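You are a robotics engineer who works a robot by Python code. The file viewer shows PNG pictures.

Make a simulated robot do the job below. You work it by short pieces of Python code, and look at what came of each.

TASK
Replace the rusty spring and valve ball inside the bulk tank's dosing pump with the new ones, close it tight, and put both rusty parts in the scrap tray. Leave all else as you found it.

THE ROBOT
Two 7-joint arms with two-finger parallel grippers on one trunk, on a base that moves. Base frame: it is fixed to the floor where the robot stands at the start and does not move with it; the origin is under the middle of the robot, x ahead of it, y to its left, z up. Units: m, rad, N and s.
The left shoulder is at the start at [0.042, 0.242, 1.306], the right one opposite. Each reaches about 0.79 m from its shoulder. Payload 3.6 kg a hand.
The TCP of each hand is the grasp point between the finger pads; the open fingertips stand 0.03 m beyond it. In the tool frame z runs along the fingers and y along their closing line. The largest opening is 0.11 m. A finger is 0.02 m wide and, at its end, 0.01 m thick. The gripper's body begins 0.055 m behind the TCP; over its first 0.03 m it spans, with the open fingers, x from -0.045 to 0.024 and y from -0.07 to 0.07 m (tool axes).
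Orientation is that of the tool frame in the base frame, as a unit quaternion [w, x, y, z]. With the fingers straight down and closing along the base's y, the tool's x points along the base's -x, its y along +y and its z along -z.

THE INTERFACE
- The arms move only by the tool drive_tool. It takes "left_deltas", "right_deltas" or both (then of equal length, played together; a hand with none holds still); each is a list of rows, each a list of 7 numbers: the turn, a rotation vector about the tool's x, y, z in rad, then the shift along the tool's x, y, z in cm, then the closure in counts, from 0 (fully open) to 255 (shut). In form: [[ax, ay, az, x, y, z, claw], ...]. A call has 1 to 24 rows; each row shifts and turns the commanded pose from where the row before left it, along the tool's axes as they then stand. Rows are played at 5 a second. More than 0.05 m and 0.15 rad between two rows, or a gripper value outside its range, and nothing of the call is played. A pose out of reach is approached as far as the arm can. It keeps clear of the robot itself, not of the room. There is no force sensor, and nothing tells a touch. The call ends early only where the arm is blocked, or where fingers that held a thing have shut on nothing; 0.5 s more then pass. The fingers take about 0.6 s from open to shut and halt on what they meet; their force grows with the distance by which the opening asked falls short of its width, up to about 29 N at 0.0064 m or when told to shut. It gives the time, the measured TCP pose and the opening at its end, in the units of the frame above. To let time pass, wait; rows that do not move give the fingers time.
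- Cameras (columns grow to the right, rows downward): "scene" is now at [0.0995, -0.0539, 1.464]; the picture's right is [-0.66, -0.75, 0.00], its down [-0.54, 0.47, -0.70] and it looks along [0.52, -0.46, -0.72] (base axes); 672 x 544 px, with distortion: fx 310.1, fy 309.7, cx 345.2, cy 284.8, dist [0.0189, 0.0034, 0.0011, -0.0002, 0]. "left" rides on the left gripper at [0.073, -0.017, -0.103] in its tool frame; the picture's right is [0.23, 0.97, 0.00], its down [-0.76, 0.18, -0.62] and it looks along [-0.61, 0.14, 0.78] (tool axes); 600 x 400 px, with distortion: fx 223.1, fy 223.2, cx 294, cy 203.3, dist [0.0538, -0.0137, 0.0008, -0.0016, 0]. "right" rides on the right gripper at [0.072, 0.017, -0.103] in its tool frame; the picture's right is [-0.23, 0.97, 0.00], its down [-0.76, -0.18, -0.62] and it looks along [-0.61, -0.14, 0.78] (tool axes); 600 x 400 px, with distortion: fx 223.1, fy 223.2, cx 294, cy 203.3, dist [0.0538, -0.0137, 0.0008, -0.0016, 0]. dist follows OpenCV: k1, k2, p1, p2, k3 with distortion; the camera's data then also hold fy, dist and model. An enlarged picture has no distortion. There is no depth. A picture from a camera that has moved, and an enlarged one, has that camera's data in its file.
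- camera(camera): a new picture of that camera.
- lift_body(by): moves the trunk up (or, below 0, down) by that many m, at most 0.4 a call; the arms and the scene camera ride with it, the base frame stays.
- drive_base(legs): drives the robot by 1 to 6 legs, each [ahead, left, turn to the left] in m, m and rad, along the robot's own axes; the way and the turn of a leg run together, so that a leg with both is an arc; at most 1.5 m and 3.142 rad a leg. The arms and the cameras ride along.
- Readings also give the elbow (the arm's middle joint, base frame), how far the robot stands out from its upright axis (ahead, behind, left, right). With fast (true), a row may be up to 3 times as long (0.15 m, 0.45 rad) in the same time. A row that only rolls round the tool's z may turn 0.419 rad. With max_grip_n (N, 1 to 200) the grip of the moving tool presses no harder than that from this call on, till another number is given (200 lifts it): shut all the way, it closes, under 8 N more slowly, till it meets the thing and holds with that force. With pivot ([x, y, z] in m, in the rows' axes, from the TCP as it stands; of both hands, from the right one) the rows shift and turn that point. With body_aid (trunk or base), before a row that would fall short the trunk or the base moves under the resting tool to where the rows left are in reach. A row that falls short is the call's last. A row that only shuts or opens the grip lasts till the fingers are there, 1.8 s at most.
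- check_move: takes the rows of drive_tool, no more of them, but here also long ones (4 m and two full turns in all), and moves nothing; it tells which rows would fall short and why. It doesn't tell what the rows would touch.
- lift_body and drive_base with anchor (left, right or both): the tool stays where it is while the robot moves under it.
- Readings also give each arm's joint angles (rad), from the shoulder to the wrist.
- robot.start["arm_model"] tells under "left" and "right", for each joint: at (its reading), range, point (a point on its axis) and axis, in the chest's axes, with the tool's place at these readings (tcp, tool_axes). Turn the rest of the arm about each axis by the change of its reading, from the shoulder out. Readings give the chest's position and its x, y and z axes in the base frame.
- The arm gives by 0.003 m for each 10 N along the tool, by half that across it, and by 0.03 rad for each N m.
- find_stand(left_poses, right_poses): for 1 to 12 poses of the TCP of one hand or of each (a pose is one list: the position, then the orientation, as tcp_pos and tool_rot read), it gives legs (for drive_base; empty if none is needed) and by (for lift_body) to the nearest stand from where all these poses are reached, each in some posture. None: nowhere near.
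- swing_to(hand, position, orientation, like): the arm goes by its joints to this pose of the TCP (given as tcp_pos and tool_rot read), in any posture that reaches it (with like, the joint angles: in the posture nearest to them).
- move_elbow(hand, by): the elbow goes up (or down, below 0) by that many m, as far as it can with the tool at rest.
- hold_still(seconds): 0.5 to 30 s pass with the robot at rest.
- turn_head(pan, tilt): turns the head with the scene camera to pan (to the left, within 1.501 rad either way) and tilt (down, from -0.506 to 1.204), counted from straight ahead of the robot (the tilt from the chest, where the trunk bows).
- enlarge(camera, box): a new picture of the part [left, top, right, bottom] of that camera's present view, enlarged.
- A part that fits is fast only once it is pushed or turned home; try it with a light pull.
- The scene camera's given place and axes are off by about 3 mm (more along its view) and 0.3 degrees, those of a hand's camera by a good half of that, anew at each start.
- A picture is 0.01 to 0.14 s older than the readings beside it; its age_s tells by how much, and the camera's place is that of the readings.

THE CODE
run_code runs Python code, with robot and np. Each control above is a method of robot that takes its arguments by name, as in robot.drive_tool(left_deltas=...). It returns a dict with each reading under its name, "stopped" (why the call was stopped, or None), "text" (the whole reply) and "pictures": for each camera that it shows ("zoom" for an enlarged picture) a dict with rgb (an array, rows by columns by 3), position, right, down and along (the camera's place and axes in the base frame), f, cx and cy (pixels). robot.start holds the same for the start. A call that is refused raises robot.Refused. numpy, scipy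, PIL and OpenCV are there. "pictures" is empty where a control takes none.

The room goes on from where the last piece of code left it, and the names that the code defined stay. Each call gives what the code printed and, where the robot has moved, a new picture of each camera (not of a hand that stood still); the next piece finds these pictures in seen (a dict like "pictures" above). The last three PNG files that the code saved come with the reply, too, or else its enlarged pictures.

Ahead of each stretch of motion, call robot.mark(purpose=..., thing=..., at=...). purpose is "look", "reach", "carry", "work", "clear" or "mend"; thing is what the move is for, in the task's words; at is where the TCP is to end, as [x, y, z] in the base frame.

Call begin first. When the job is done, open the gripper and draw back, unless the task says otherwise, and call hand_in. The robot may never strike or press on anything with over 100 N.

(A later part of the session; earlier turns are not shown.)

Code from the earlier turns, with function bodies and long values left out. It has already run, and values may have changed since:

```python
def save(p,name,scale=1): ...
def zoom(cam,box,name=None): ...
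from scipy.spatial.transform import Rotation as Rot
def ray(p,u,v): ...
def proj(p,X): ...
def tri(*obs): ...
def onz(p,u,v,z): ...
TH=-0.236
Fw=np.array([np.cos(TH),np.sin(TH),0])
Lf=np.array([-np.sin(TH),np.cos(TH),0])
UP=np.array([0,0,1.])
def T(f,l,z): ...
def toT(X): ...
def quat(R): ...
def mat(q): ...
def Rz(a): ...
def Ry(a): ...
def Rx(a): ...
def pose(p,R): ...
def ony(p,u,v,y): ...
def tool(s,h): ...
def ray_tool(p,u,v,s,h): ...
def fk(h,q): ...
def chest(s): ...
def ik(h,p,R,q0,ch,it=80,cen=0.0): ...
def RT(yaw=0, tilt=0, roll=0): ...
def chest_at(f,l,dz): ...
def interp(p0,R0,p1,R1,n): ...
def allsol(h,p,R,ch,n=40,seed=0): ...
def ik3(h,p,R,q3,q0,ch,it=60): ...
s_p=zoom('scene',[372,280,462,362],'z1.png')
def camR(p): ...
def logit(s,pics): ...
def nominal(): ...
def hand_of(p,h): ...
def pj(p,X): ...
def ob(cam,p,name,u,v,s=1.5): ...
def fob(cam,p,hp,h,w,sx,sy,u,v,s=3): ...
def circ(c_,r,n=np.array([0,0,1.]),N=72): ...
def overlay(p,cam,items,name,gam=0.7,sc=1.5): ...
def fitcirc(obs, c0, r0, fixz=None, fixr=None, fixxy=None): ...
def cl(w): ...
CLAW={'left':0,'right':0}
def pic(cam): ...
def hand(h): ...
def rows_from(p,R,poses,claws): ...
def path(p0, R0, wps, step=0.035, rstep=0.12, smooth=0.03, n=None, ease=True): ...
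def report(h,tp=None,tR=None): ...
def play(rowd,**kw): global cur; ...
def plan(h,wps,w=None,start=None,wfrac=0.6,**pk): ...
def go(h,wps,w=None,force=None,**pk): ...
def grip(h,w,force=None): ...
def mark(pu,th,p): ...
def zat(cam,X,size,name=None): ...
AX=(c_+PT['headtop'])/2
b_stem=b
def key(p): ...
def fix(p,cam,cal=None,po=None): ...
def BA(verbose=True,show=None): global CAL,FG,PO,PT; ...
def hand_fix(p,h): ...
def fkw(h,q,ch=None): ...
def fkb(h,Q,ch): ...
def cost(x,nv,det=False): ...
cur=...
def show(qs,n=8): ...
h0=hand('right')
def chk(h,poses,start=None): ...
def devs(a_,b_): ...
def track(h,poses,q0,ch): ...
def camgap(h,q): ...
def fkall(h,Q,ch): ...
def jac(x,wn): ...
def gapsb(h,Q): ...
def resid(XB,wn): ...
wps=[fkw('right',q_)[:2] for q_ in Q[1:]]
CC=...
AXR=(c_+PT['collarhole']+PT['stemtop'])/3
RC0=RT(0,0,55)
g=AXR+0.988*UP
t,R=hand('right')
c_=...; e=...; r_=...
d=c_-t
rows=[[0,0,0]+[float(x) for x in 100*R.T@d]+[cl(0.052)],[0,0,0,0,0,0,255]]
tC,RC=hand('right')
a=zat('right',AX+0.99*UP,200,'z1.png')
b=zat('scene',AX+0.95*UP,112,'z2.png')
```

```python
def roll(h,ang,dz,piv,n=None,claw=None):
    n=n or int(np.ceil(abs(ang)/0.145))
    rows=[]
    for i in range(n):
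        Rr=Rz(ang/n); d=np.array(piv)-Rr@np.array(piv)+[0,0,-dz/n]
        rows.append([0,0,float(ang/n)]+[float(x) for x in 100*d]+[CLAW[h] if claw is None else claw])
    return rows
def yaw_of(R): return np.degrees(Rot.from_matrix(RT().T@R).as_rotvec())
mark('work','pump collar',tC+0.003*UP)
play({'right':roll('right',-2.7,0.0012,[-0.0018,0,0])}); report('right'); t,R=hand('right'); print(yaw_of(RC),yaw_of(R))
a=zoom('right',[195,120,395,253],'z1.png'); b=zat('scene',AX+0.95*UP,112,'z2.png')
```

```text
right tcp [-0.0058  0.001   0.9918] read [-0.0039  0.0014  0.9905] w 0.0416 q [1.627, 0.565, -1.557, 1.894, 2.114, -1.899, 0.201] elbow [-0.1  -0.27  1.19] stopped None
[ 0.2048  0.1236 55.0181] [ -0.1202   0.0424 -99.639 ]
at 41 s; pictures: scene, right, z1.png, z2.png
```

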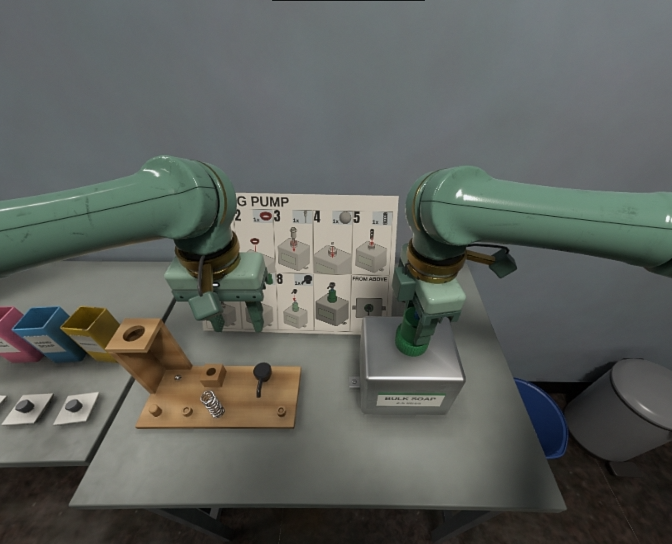

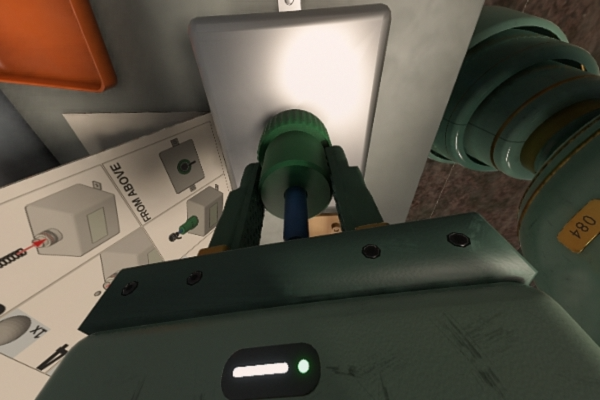

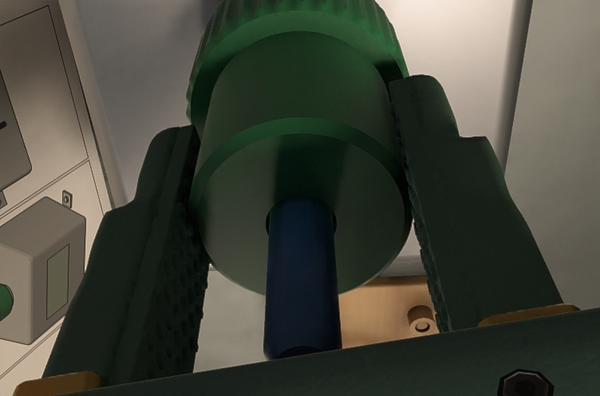

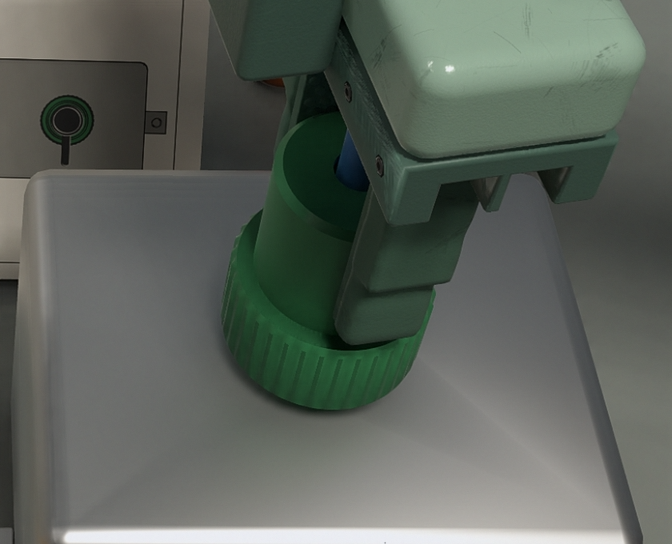

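```python
a_c2,b_c2=a,b
rows=roll('right',-2.9,0.0018,[-0.0018,0,0])
print(robot.check_move(right_deltas=rows)['text'])
play({'right':rows}); report('right'); t,R=hand('right'); print(yaw_of(R),camgap('right',cur['right_joint angles']))
a=zoom('right',[195,120,395,253],'z1.png'); b=zat('scene',AX+0.95*UP,112,'z2.png')
```

```text
every row is in reach
right tcp [-0.0045  0.0031  0.993 ] read [-0.0036  0.0023  0.9918] w 0.0416 q [1.271, 0.476, -1.115, 1.883, 2.229, -2.47, -2.41] elbow [-0.11 -0.25  1.1 ] stopped None
[ 0.3027 -0.1051 94.1279] [0.109, 0.111, 0.1]
at 46 s; pictures: scene, right, z1.png, z2.png
```

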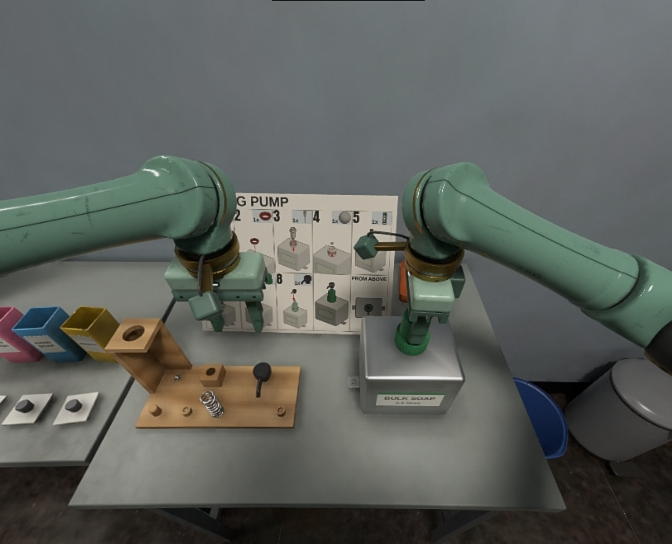

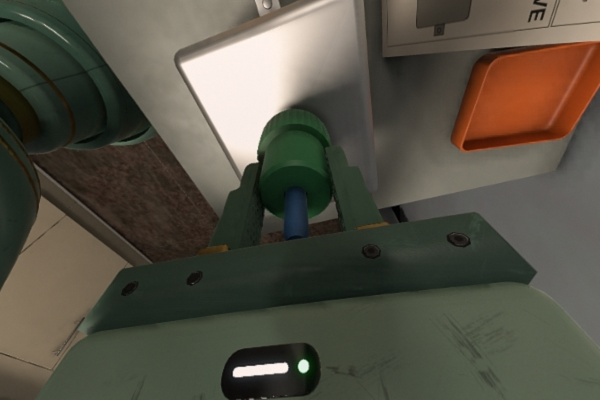

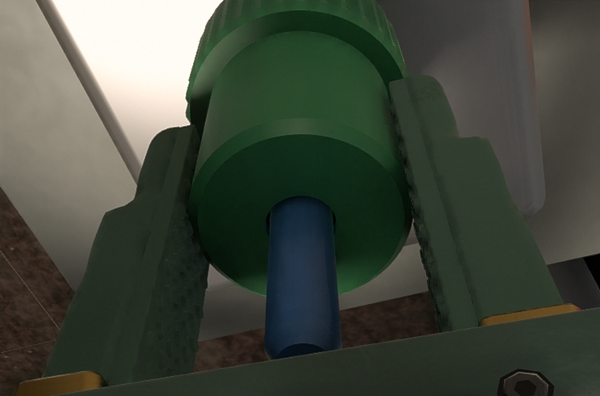

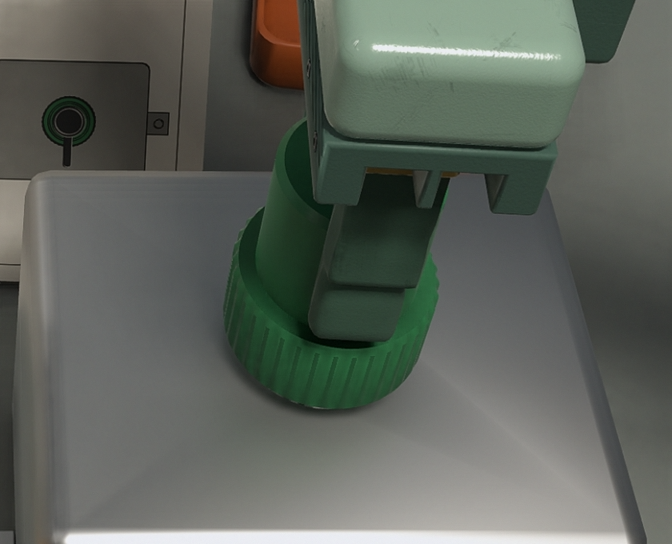

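```python
a_c3,b_c3=a,b
r_tray=zoom('right',[430,35,600,160],'z3.png')
rows=roll('right',-0.42,0.004,[-0.0018,0,0])
play({'right':rows}); report('right'); t,R=hand('right'); print(yaw_of(R),camgap('right',cur['right_joint angles']))
a=zoom('right',[195,120,395,253],'z1.png'); b=zat('scene',AX+0.95*UP,112,'z2.png')
```

```text
right tcp [-0.0057  0.0023  0.9932] read [-0.0039  0.0022  0.9921] w 0.0416 q [1.225, 0.457, -1.058, 1.89, 2.272, -2.574, -2.761] elbow [-0.11 -0.25  1.09] stopped None
[ 0.2961 -0.0159 69.963 ] [0.109, 0.111, 0.083]
at 47 s; pictures: scene, right, z3.png, z1.png, z2.png
```

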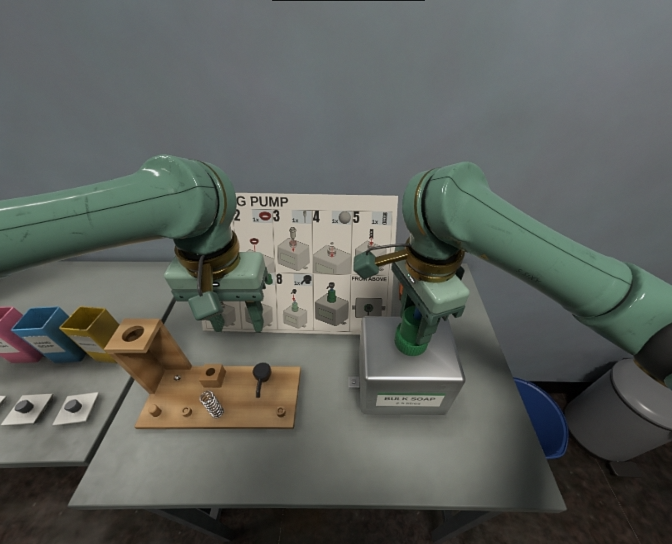

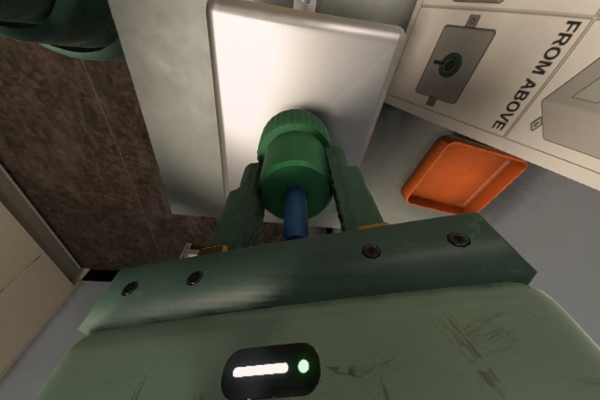

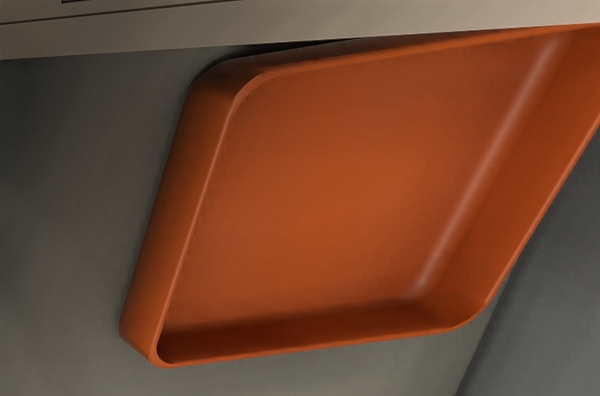

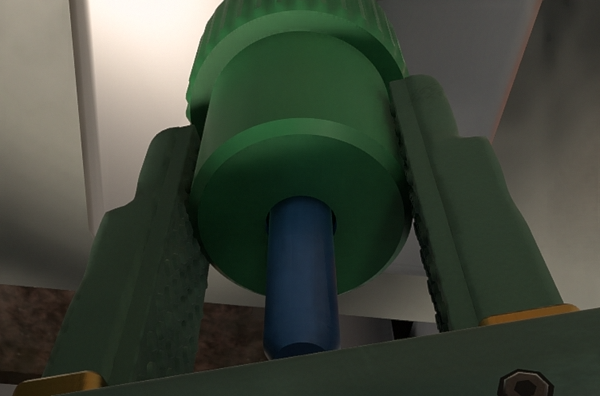

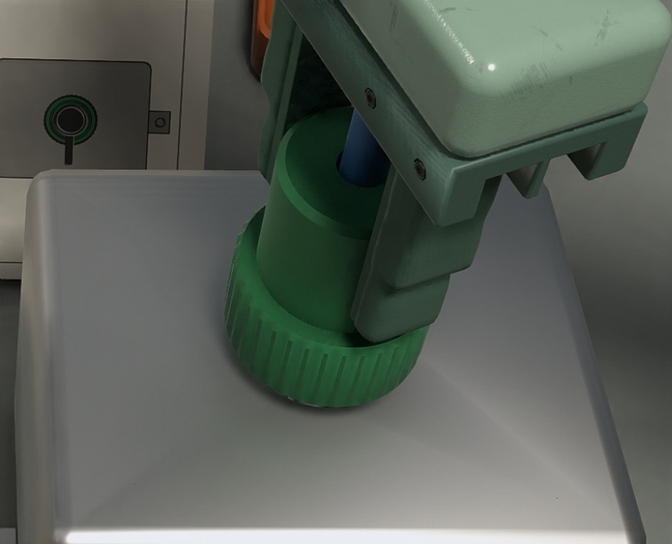

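```python
a_c4,b_c4=a,b
rows=[[0,0,0,0,0,0.3,cl(0.058)],[0,0,0,0,0,0,cl(0.058)],[0,0,0,0,0,0,cl(0.058)]]+[[0,0,6.02/15,0,0,0,cl(0.058)]]*15
mark('work','pump collar',tC+0.003*UP)
play({'right':rows}); report('right'); t,R=hand('right'); print(yaw_of(R))
a=zoom('right',[195,120,395,253],'z1.png'); b=zat('scene',AX+0.95*UP,112,'z2.png')
```

```text
right tcp [-0.0038  0.0022  0.9936] read [-0.0021  0.0015  0.9945] w 0.0577 q [2.035, 0.475, -2.047, 1.883, 2.176, -1.403, 2.663] elbow [-0.1  -0.25  1.29] stopped None
[ 0.0569  0.1879 55.1967]
at 51 s; pictures: scene, right, z1.png, z2.png
```

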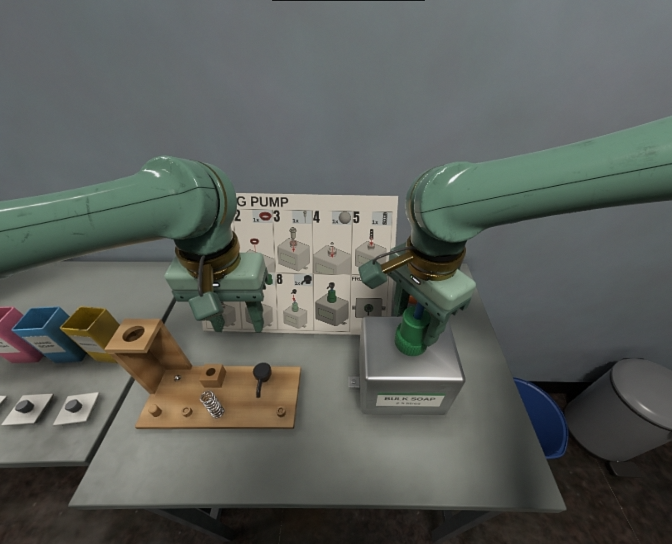

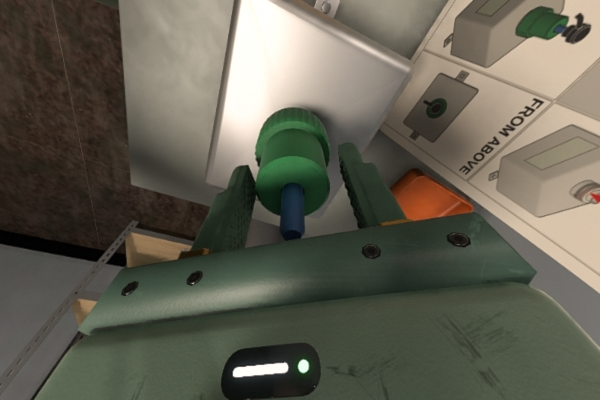

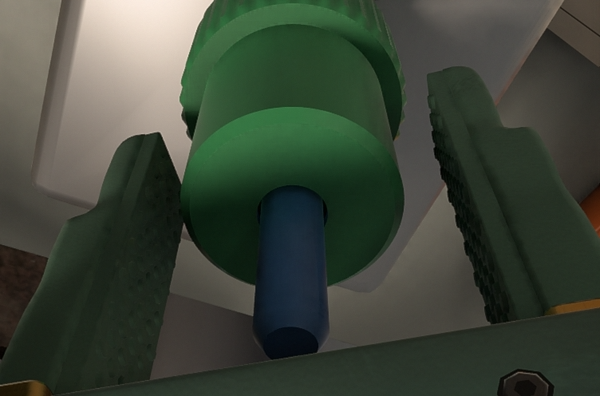

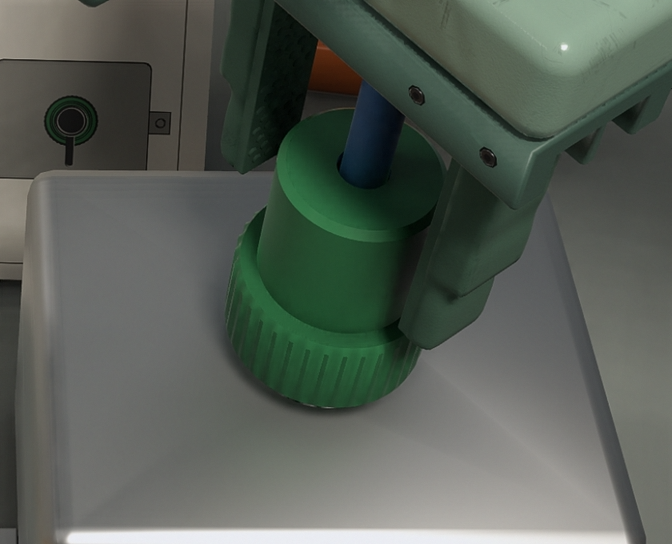

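```python
c_,r_,e=fitcirc([('right',a,[(180,197),(404,190),(292,106),(212,131),(375,131),(210,259),(380,255)]),('scene',b,[(273,165),(370,242),(295,213),(420,228)])],AX+0.990*UP,0.0215); print(toT(c_),r_,e,'tool',R.T@(c_-t))
d=R.T@(c_-t); piv=[float(d[0]),0,0]
play({'right':[[0,0,0,0,float(d[1])*60,0,cl(0.05)],[0,0,0,0,0,0,255]]}); report('right'); tC2,RC2=hand('right')
a_c5=zoom('right',[195,120,395,253],'z3.png')
play({'right':roll('right',-3.3,0.0045,piv)}); report('right'); t,R=hand('right'); print(yaw_of(R))
a=zoom('right',[195,120,395,253],'z1.png'); b=zat('scene',AX+0.95*UP,112,'z2.png')
```

```text
[-0.0059  0.0037  0.9935] 0.020971767634228707 0.0002968562911026938 tool [ 0.0025 -0.0009  0.0001]
right tcp [-0.0038  0.0003  0.9949] read [-0.0043  0.0016  0.995 ] w 0.0421 q [2.035, 0.48, -2.046, 1.887, 2.176, -1.407, 2.655] elbow [-0.1  -0.25  1.29] stopped None
right tcp [-0.0052  0.0044  0.9971] read [-0.0052  0.0035  0.9971] w 0.0421 q [1.604, 0.552, -1.511, 1.897, 2.135, -1.969, -0.351] elbow [-0.1  -0.27  1.18] stopped None
[   0.5393    0.3478 -134.1598]
at 57 s; pictures: scene, right, z3.png, z1.png, z2.png
```

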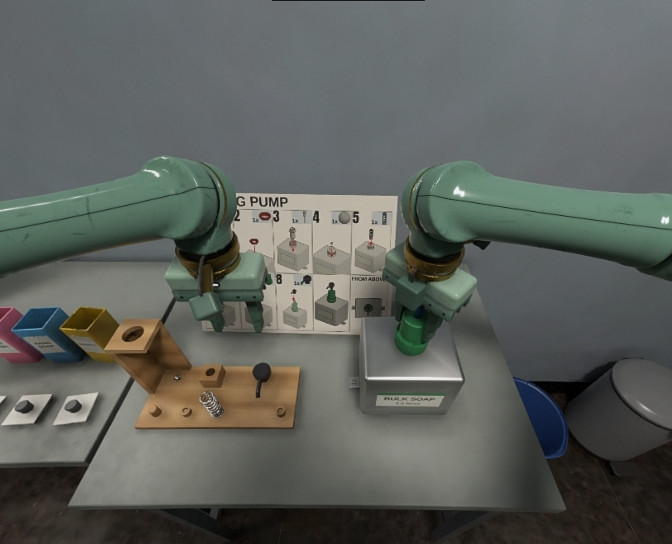

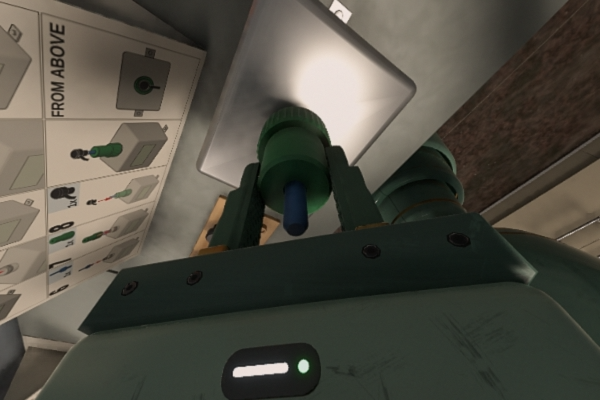

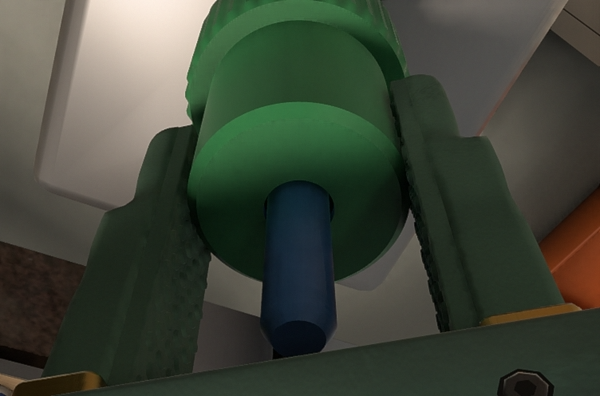

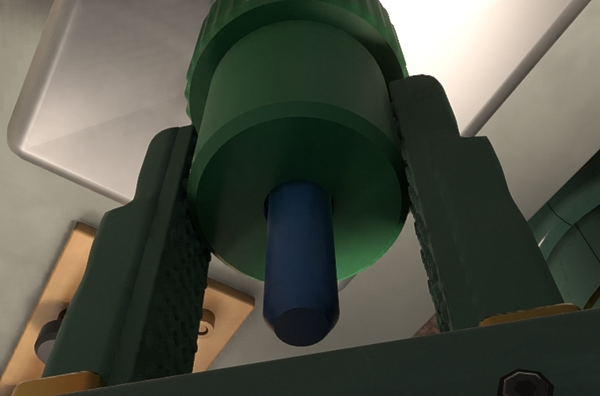

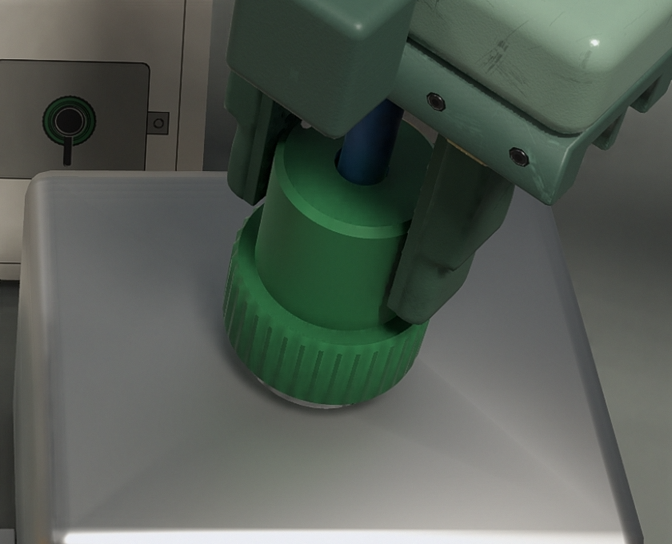

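```python
a_c6,b_c6=a,b
rows=roll('right',-2.7,0.0025,[0.0005,0,0])
rows[0][3]+=0.2; rows[1][3]+=0.17
play({'right':rows}); report('right'); t,R=hand('right'); print(yaw_of(R))
a=zoom('right',[195,120,395,253],'z1.png'); b=zat('scene',AX+0.95*UP,112,'z2.png')
```

```text
right tcp [-0.0048  0.0013  0.9985] read [-0.004   0.0014  0.997 ] w 0.0421 q [1.258, 0.471, -1.082, 1.892, 2.272, -2.534, -2.759] elbow [-0.11 -0.25  1.09] stopped None
[ 0.183  -0.164  71.2713]
at 61 s; pictures: scene, right, z1.png, z2.png
```

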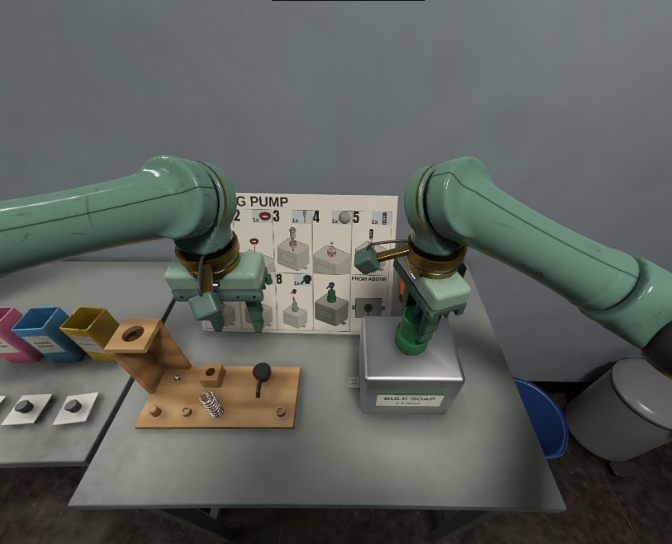

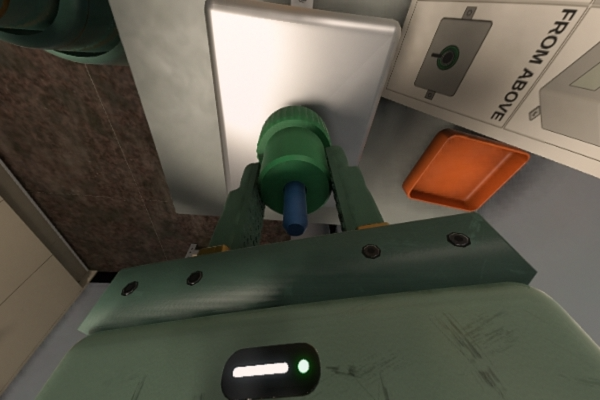

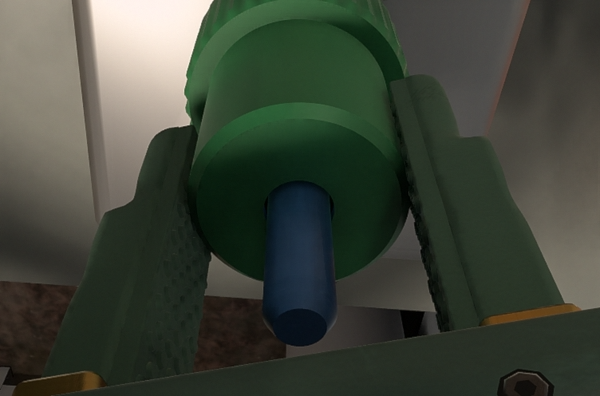

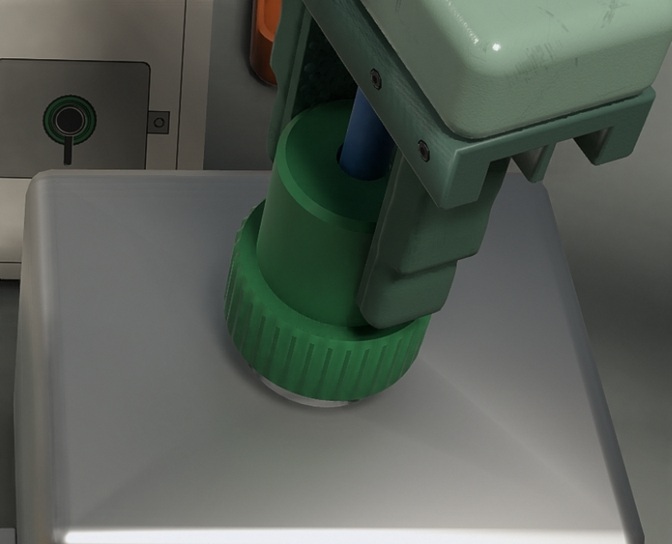

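```python
rows=[[0,0,0,0,0,0.45,cl(0.058)],[0,0,0,0,0,0,cl(0.058)],[0,0,0,0,0,0,cl(0.058)]]+[[0,0,6.1/15,0,0,0,cl(0.058)]]*15+[[0,0,0,0,0,0,cl(0.052)],[0,0,0,0,0,0,255]]
mark('work','pump collar',tC+0.009*UP)
play({'right':rows}); report('right'); tC3,RC3=hand('right'); print(yaw_of(RC3))
a_c7=zoom('right',[195,120,395,253],'z3.png')
play({'right':roll('right',-1.45,0.0045,[0,0,0])}); report('right'); t,R=hand('right'); print(yaw_of(R))
a=zoom('right',[195,120,395,253],'z1.png'); b=zat('scene',AX+0.95*UP,112,'z2.png')
```

```text
right tcp [-0.0056  0.0023  0.9948] read [-0.0038  0.0018  0.9955] w 0.0417 q [2.077, 0.454, -2.094, 1.885, 2.194, -1.36, 2.742] elbow [-0.1  -0.25  1.3 ] stopped None
[ 0.4803  0.2142 60.9694]
right tcp [-0.0046  0.0019  0.9965] read [-0.0046  0.0012  0.9964] w 0.0417 q [1.883, 0.525, -1.85, 1.887, 2.149, -1.614, 1.424] elbow [-0.1  -0.26  1.25] stopped None
[  0.2801   0.4236 -22.3716]
at 69 s; pictures: scene, right, z3.png, z1.png, z2.png
```

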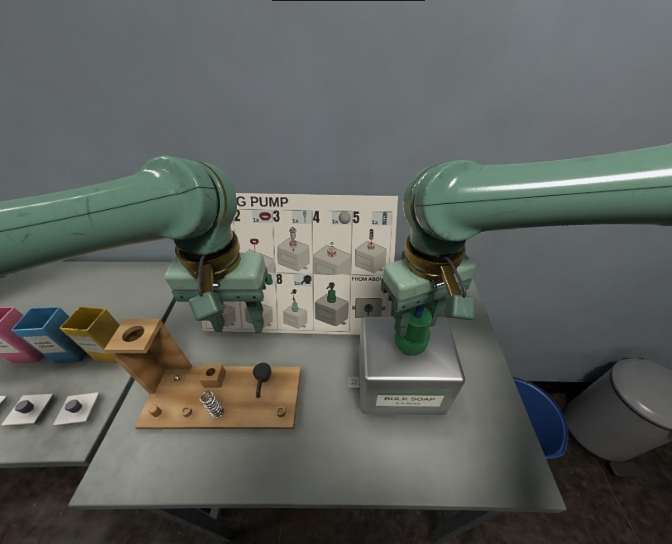

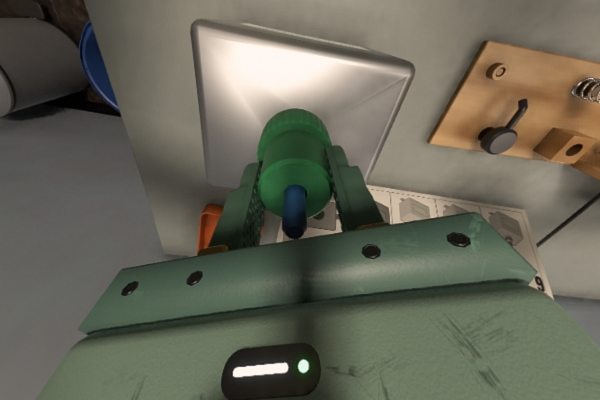

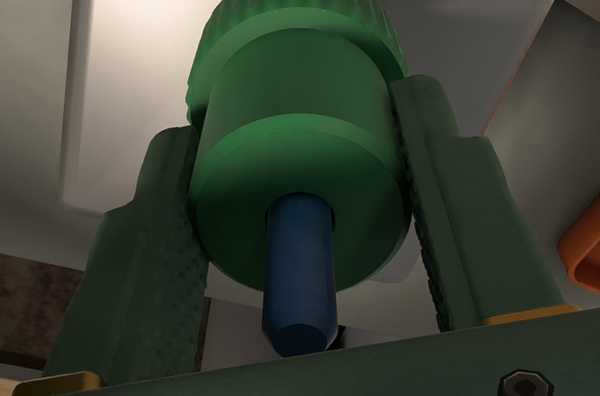

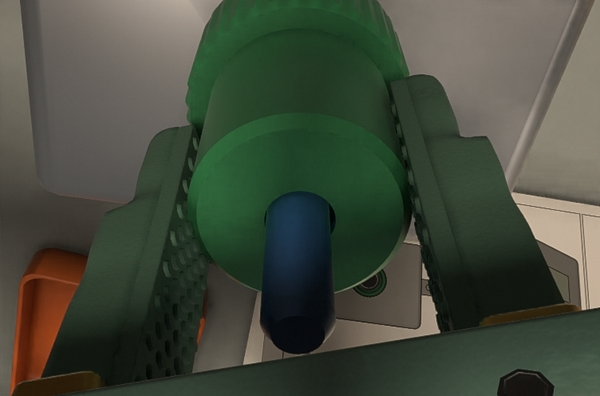

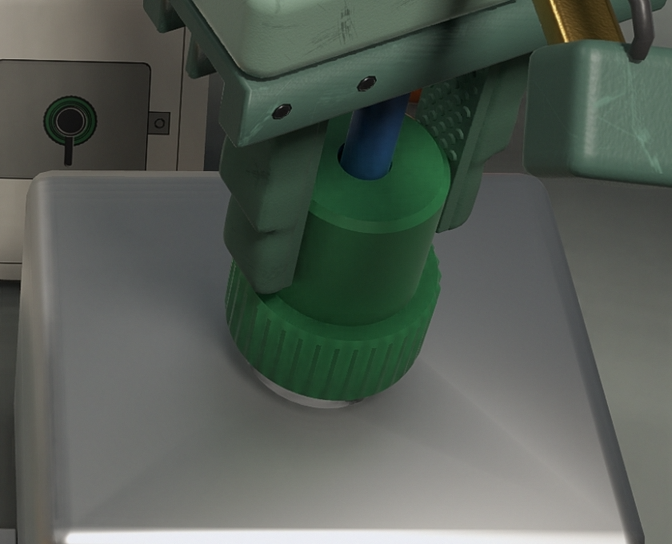

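```python
play({'right':roll('right',-2.6,0.002,[0,0,0])}); report('right'); t,R=hand('right'); print(yaw_of(R))
a=zoom('right',[195,120,395,253],'z1.png'); b=zat('scene',AX+0.95*UP,112,'z2.png')
```

```text
right tcp [-0.0057  0.0028  0.9978] read [-0.0041  0.0022  0.9979] w 0.0418 q [1.532, 0.548, -1.419, 1.894, 2.152, -2.068, -0.963] elbow [-0.1  -0.27  1.16] stopped None
[   0.0637    0.2637 -171.6222]
at 73 s; pictures: scene, right, z1.png, z2.png
```

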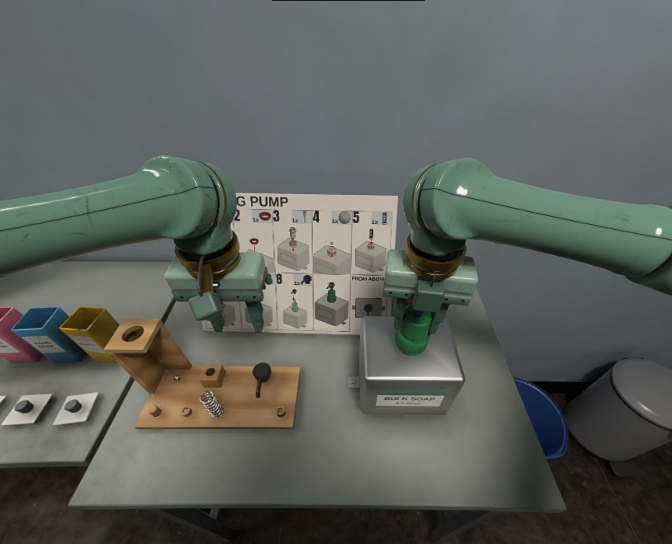

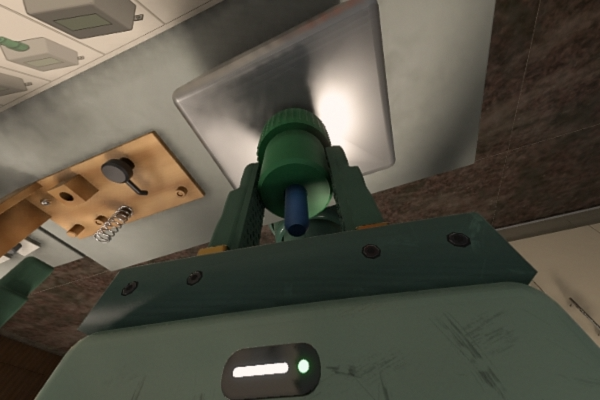

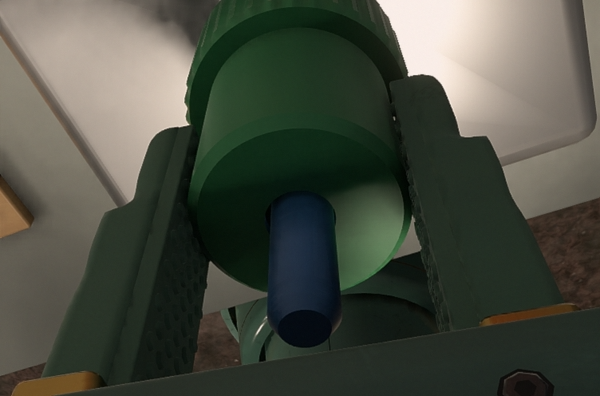

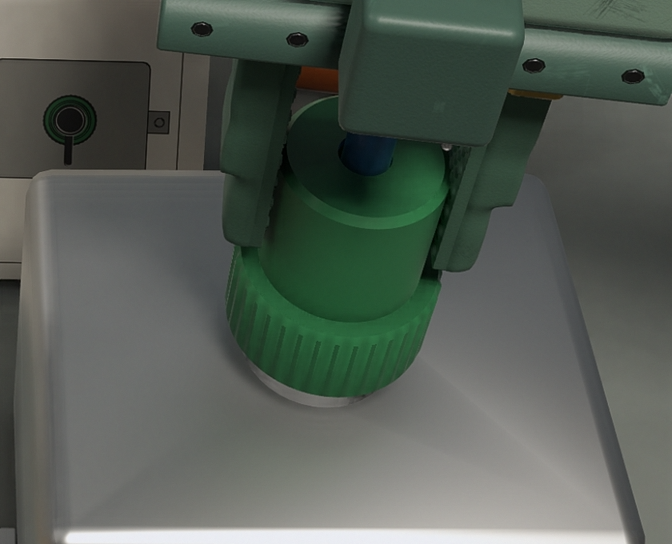

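```python
rows=roll('right',-2.15,0.0012,[0,0,0]); print(robot.check_move(right_deltas=rows)['text'])
play({'right':rows}); report('right'); t,R=hand('right'); print(yaw_of(R))
a=zoom('right',[195,120,395,253],'z1.png'); b=zat('scene',AX+0.95*UP,112,'z2.png')
```

```text
every row is in reach
right tcp [-0.0052  0.0017  0.9991] read [-0.0043  0.0031  0.9979] w 0.0418 q [1.237, 0.457, -1.051, 1.892, 2.304, -2.59, -2.82] elbow [-0.11 -0.24  1.09] stopped None
[ 0.1813  0.2854 65.6255]
at 76 s; pictures: scene, right, z1.png, z2.png
```

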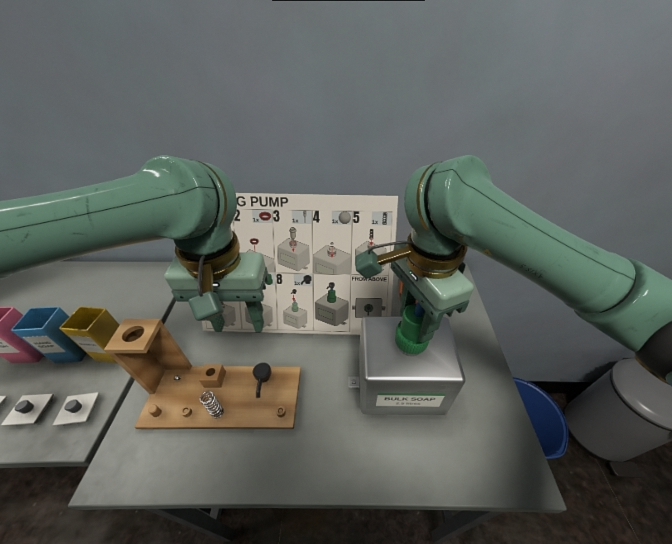

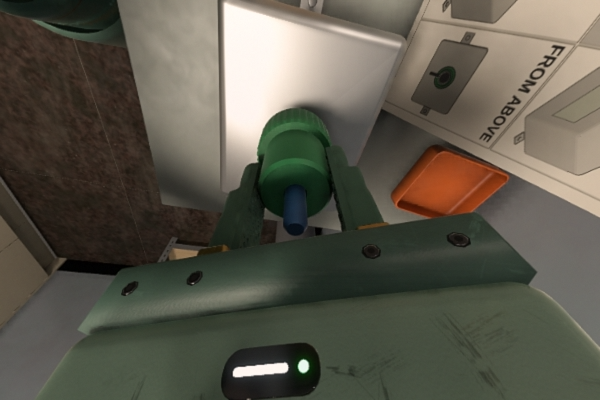

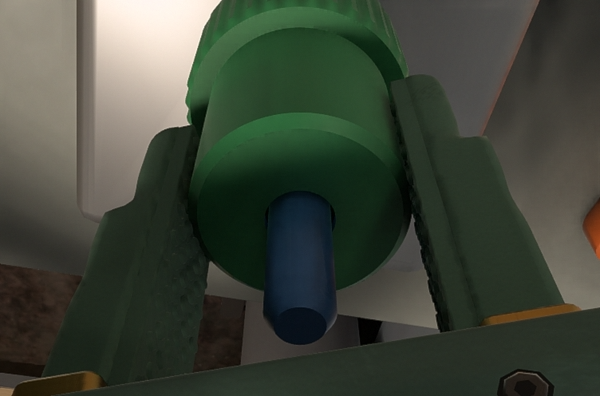

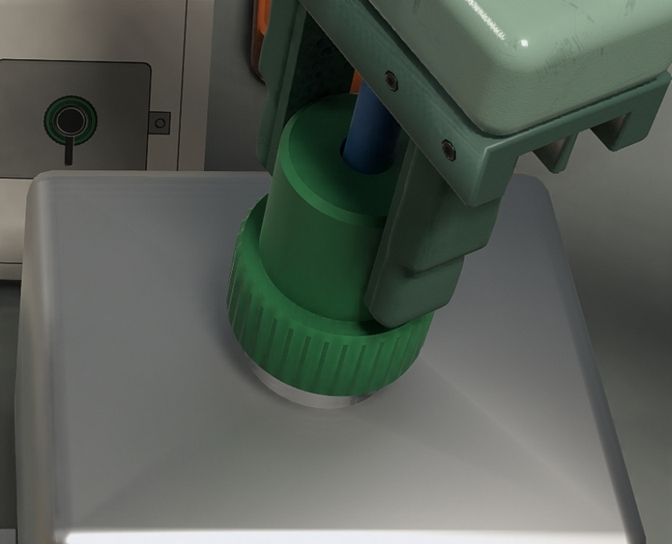

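```python
rows=[[0,0,0,0,0,0.35,cl(0.058)],[0,0,0,0,0,0,cl(0.058)],[0,0,0,0,0,0,cl(0.058)]]+[[0,0,6.2/15,0,0,0,cl(0.058)]]*15+[[0,0,0,0,0,0,cl(0.052)]]
mark('work','pump collar',tC+0.014*UP)
play({'right':rows}); report('right'); b0=zat('scene',AX+0.95*UP,112,'z3.png')
grip('right',0); tC4,RC4=hand('right'); print(yaw_of(RC4))
a_c8=zoom('right',[195,120,395,253])
play({'right':roll('right',-1.2,0.0055,[0,0,0])}); report('right'); t,R=hand('right'); print(yaw_of(R))
a=zoom('right',[195,120,395,253],'z1.png'); b=zat('scene',AX+0.95*UP,112,'z2.png')
```

```text
right tcp [-0.0025  0.0024  1.003 ] read [-0.0032  0.0026  1.0013] w 0.0519 q [2.084, 0.457, -2.087, 1.885, 2.204, -1.368, 2.735] elbow [-0.1  -0.24  1.3 ] stopped None
right tcp [-0.0033  0.0017  1.0021] read [-0.0038  0.0026  1.0008] w 0.0421 q [2.084, 0.459, -2.087, 1.887, 2.206, -1.37, 2.731] elbow [-0.11 -0.25  1.3 ] stopped None
[ 0.3415  0.2114 60.4634]
right tcp [-0.0032  0.0037  1.0053] read [-0.0024  0.0023  1.0044] w 0.0421 q [1.927, 0.522, -1.88, 1.892, 2.166, -1.585, 1.656] elbow [-0.1  -0.26  1.26] stopped None
[ 0.1038 -0.1935 -8.1842]
at 84 s; pictures: scene, right, z3.png, z1.png, z2.png
```

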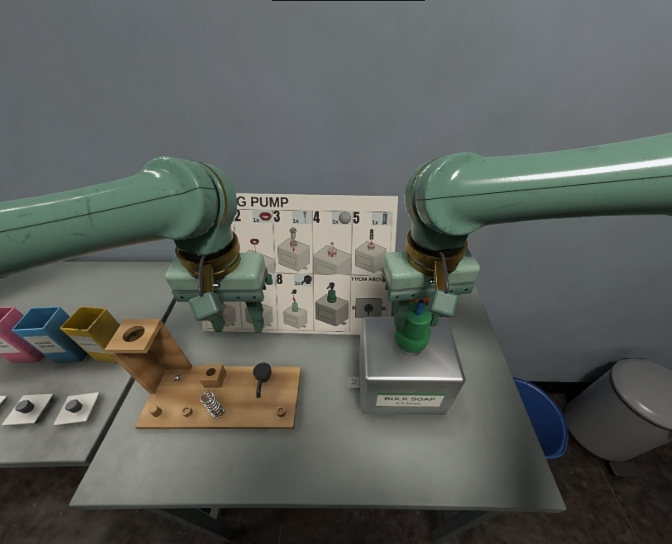

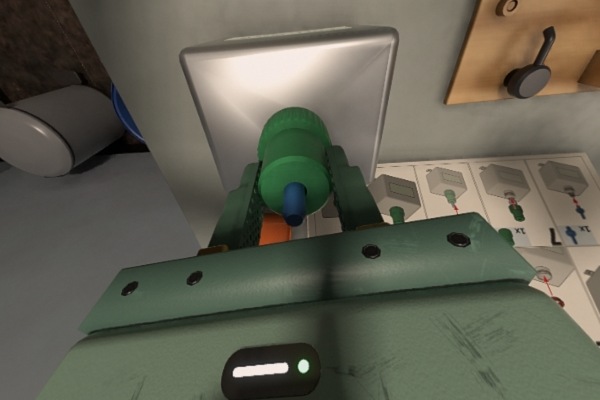

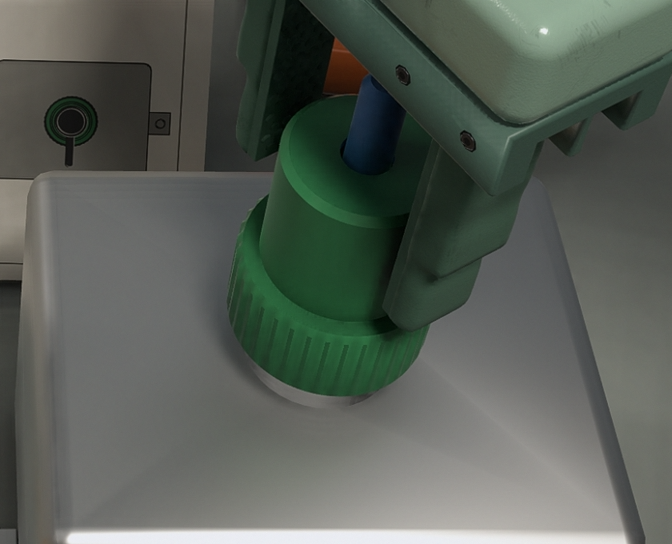

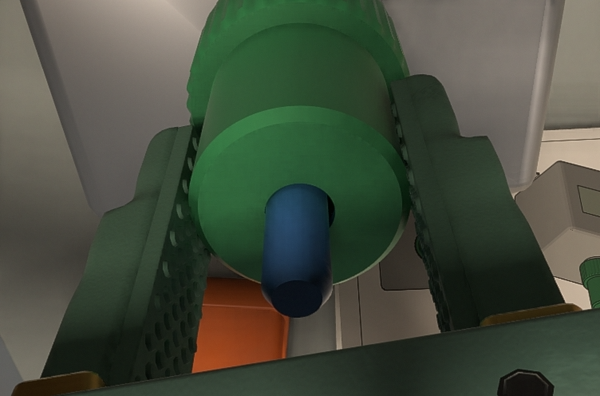

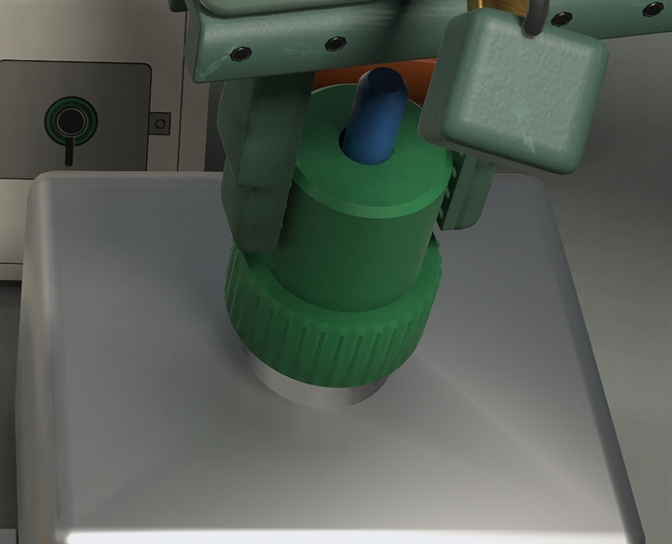

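```python
a_c9,b_c9=a,b; tC5,RC5=hand('right')
AX=T(-0.0043,0.0015,0)
def rel(h,d,n,w=None,R=None,**kw):
    R=hand(h)[1] if R is None else R
    rows=[[0,0,0]+[float(x) for x in 100*R.T@np.array(d)/n]+[CLAW[h] if w is None else cl(w)] for i in range(n)]
    return rows
def V(f,l,z): return f*Fw+l*Lf+z*UP
CP=T(-0.03,-0.16,0)
mark('carry','pump collar',CP+0.852*UP)
play({'right':rel('right',V(-0.001,-0.0012,0.004),1)+rel('right',V(0,0,0.04),5)+rel('right',V(0,0,0.072),5)}); report('right')
a=zoom('right',[195,60,395,193],'z1.png'); b=zat('scene',AX+1.0*UP,150,'z2.png')
```

```text
right tcp [-0.0027  0.0022  1.1218] read [-0.0033  0.002   1.1208] w 0.0421 q [2.18, 0.518, -1.824, 1.827, 2.515, -1.77, 1.648] elbow [-0.12 -0.26  1.33] stopped None
at 87 s; pictures: scene, right, z1.png, z2.png
```

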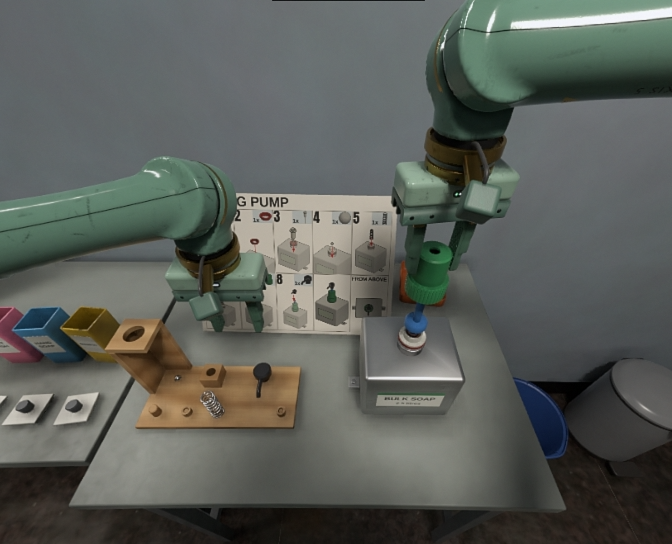

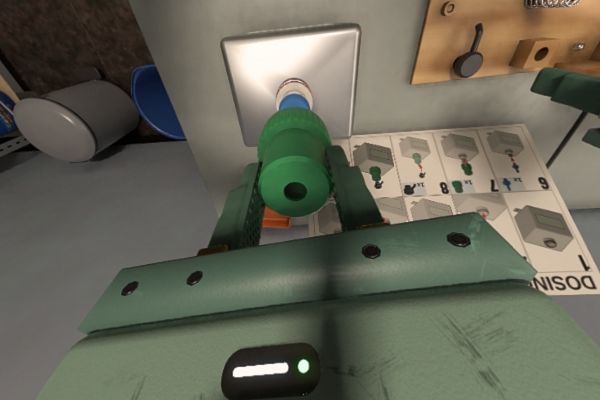

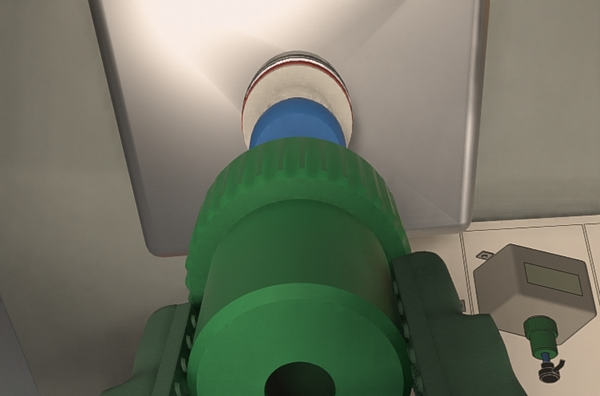

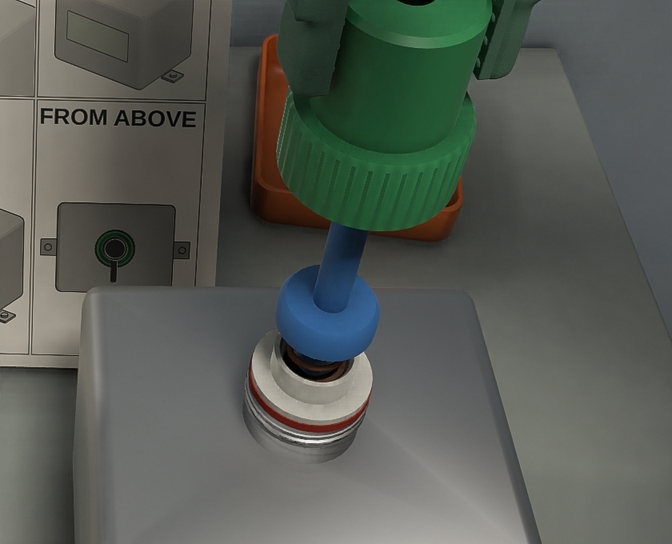

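```python
a_c10,b_c10=a,b
CP=T(-0.03,-0.17,0); RP=RT(0,0,-8)
go('right',[(CP+V(0,0.02,1.11),RP),(CP+0.98*UP,RP),(CP+0.875*UP,RP)],smooth=0.04)
a=zoom('right',[195,60,395,193],'z1.png'); b=zat('scene',CP+0.82*UP,112,'z2.png')
bp=zat('scene',AX+0.98*UP,100,'z3.png')
```

```text
right tcp [-0.0324 -0.1669  0.8766] read [-0.0323 -0.167   0.8757] w 0.0421 q [1.623, 1.009, -1.95, 1.988, 1.745, -1.407, 1.295] elbow [-0.19 -0.38  1.18] stopped None
   err mm [-2.4  3.1  1.6] rot [-0.0002  0.0057 -0.0005] chest z 1.2086
at 90 s; pictures: scene, right, z1.png, z2.png, z3.png
```

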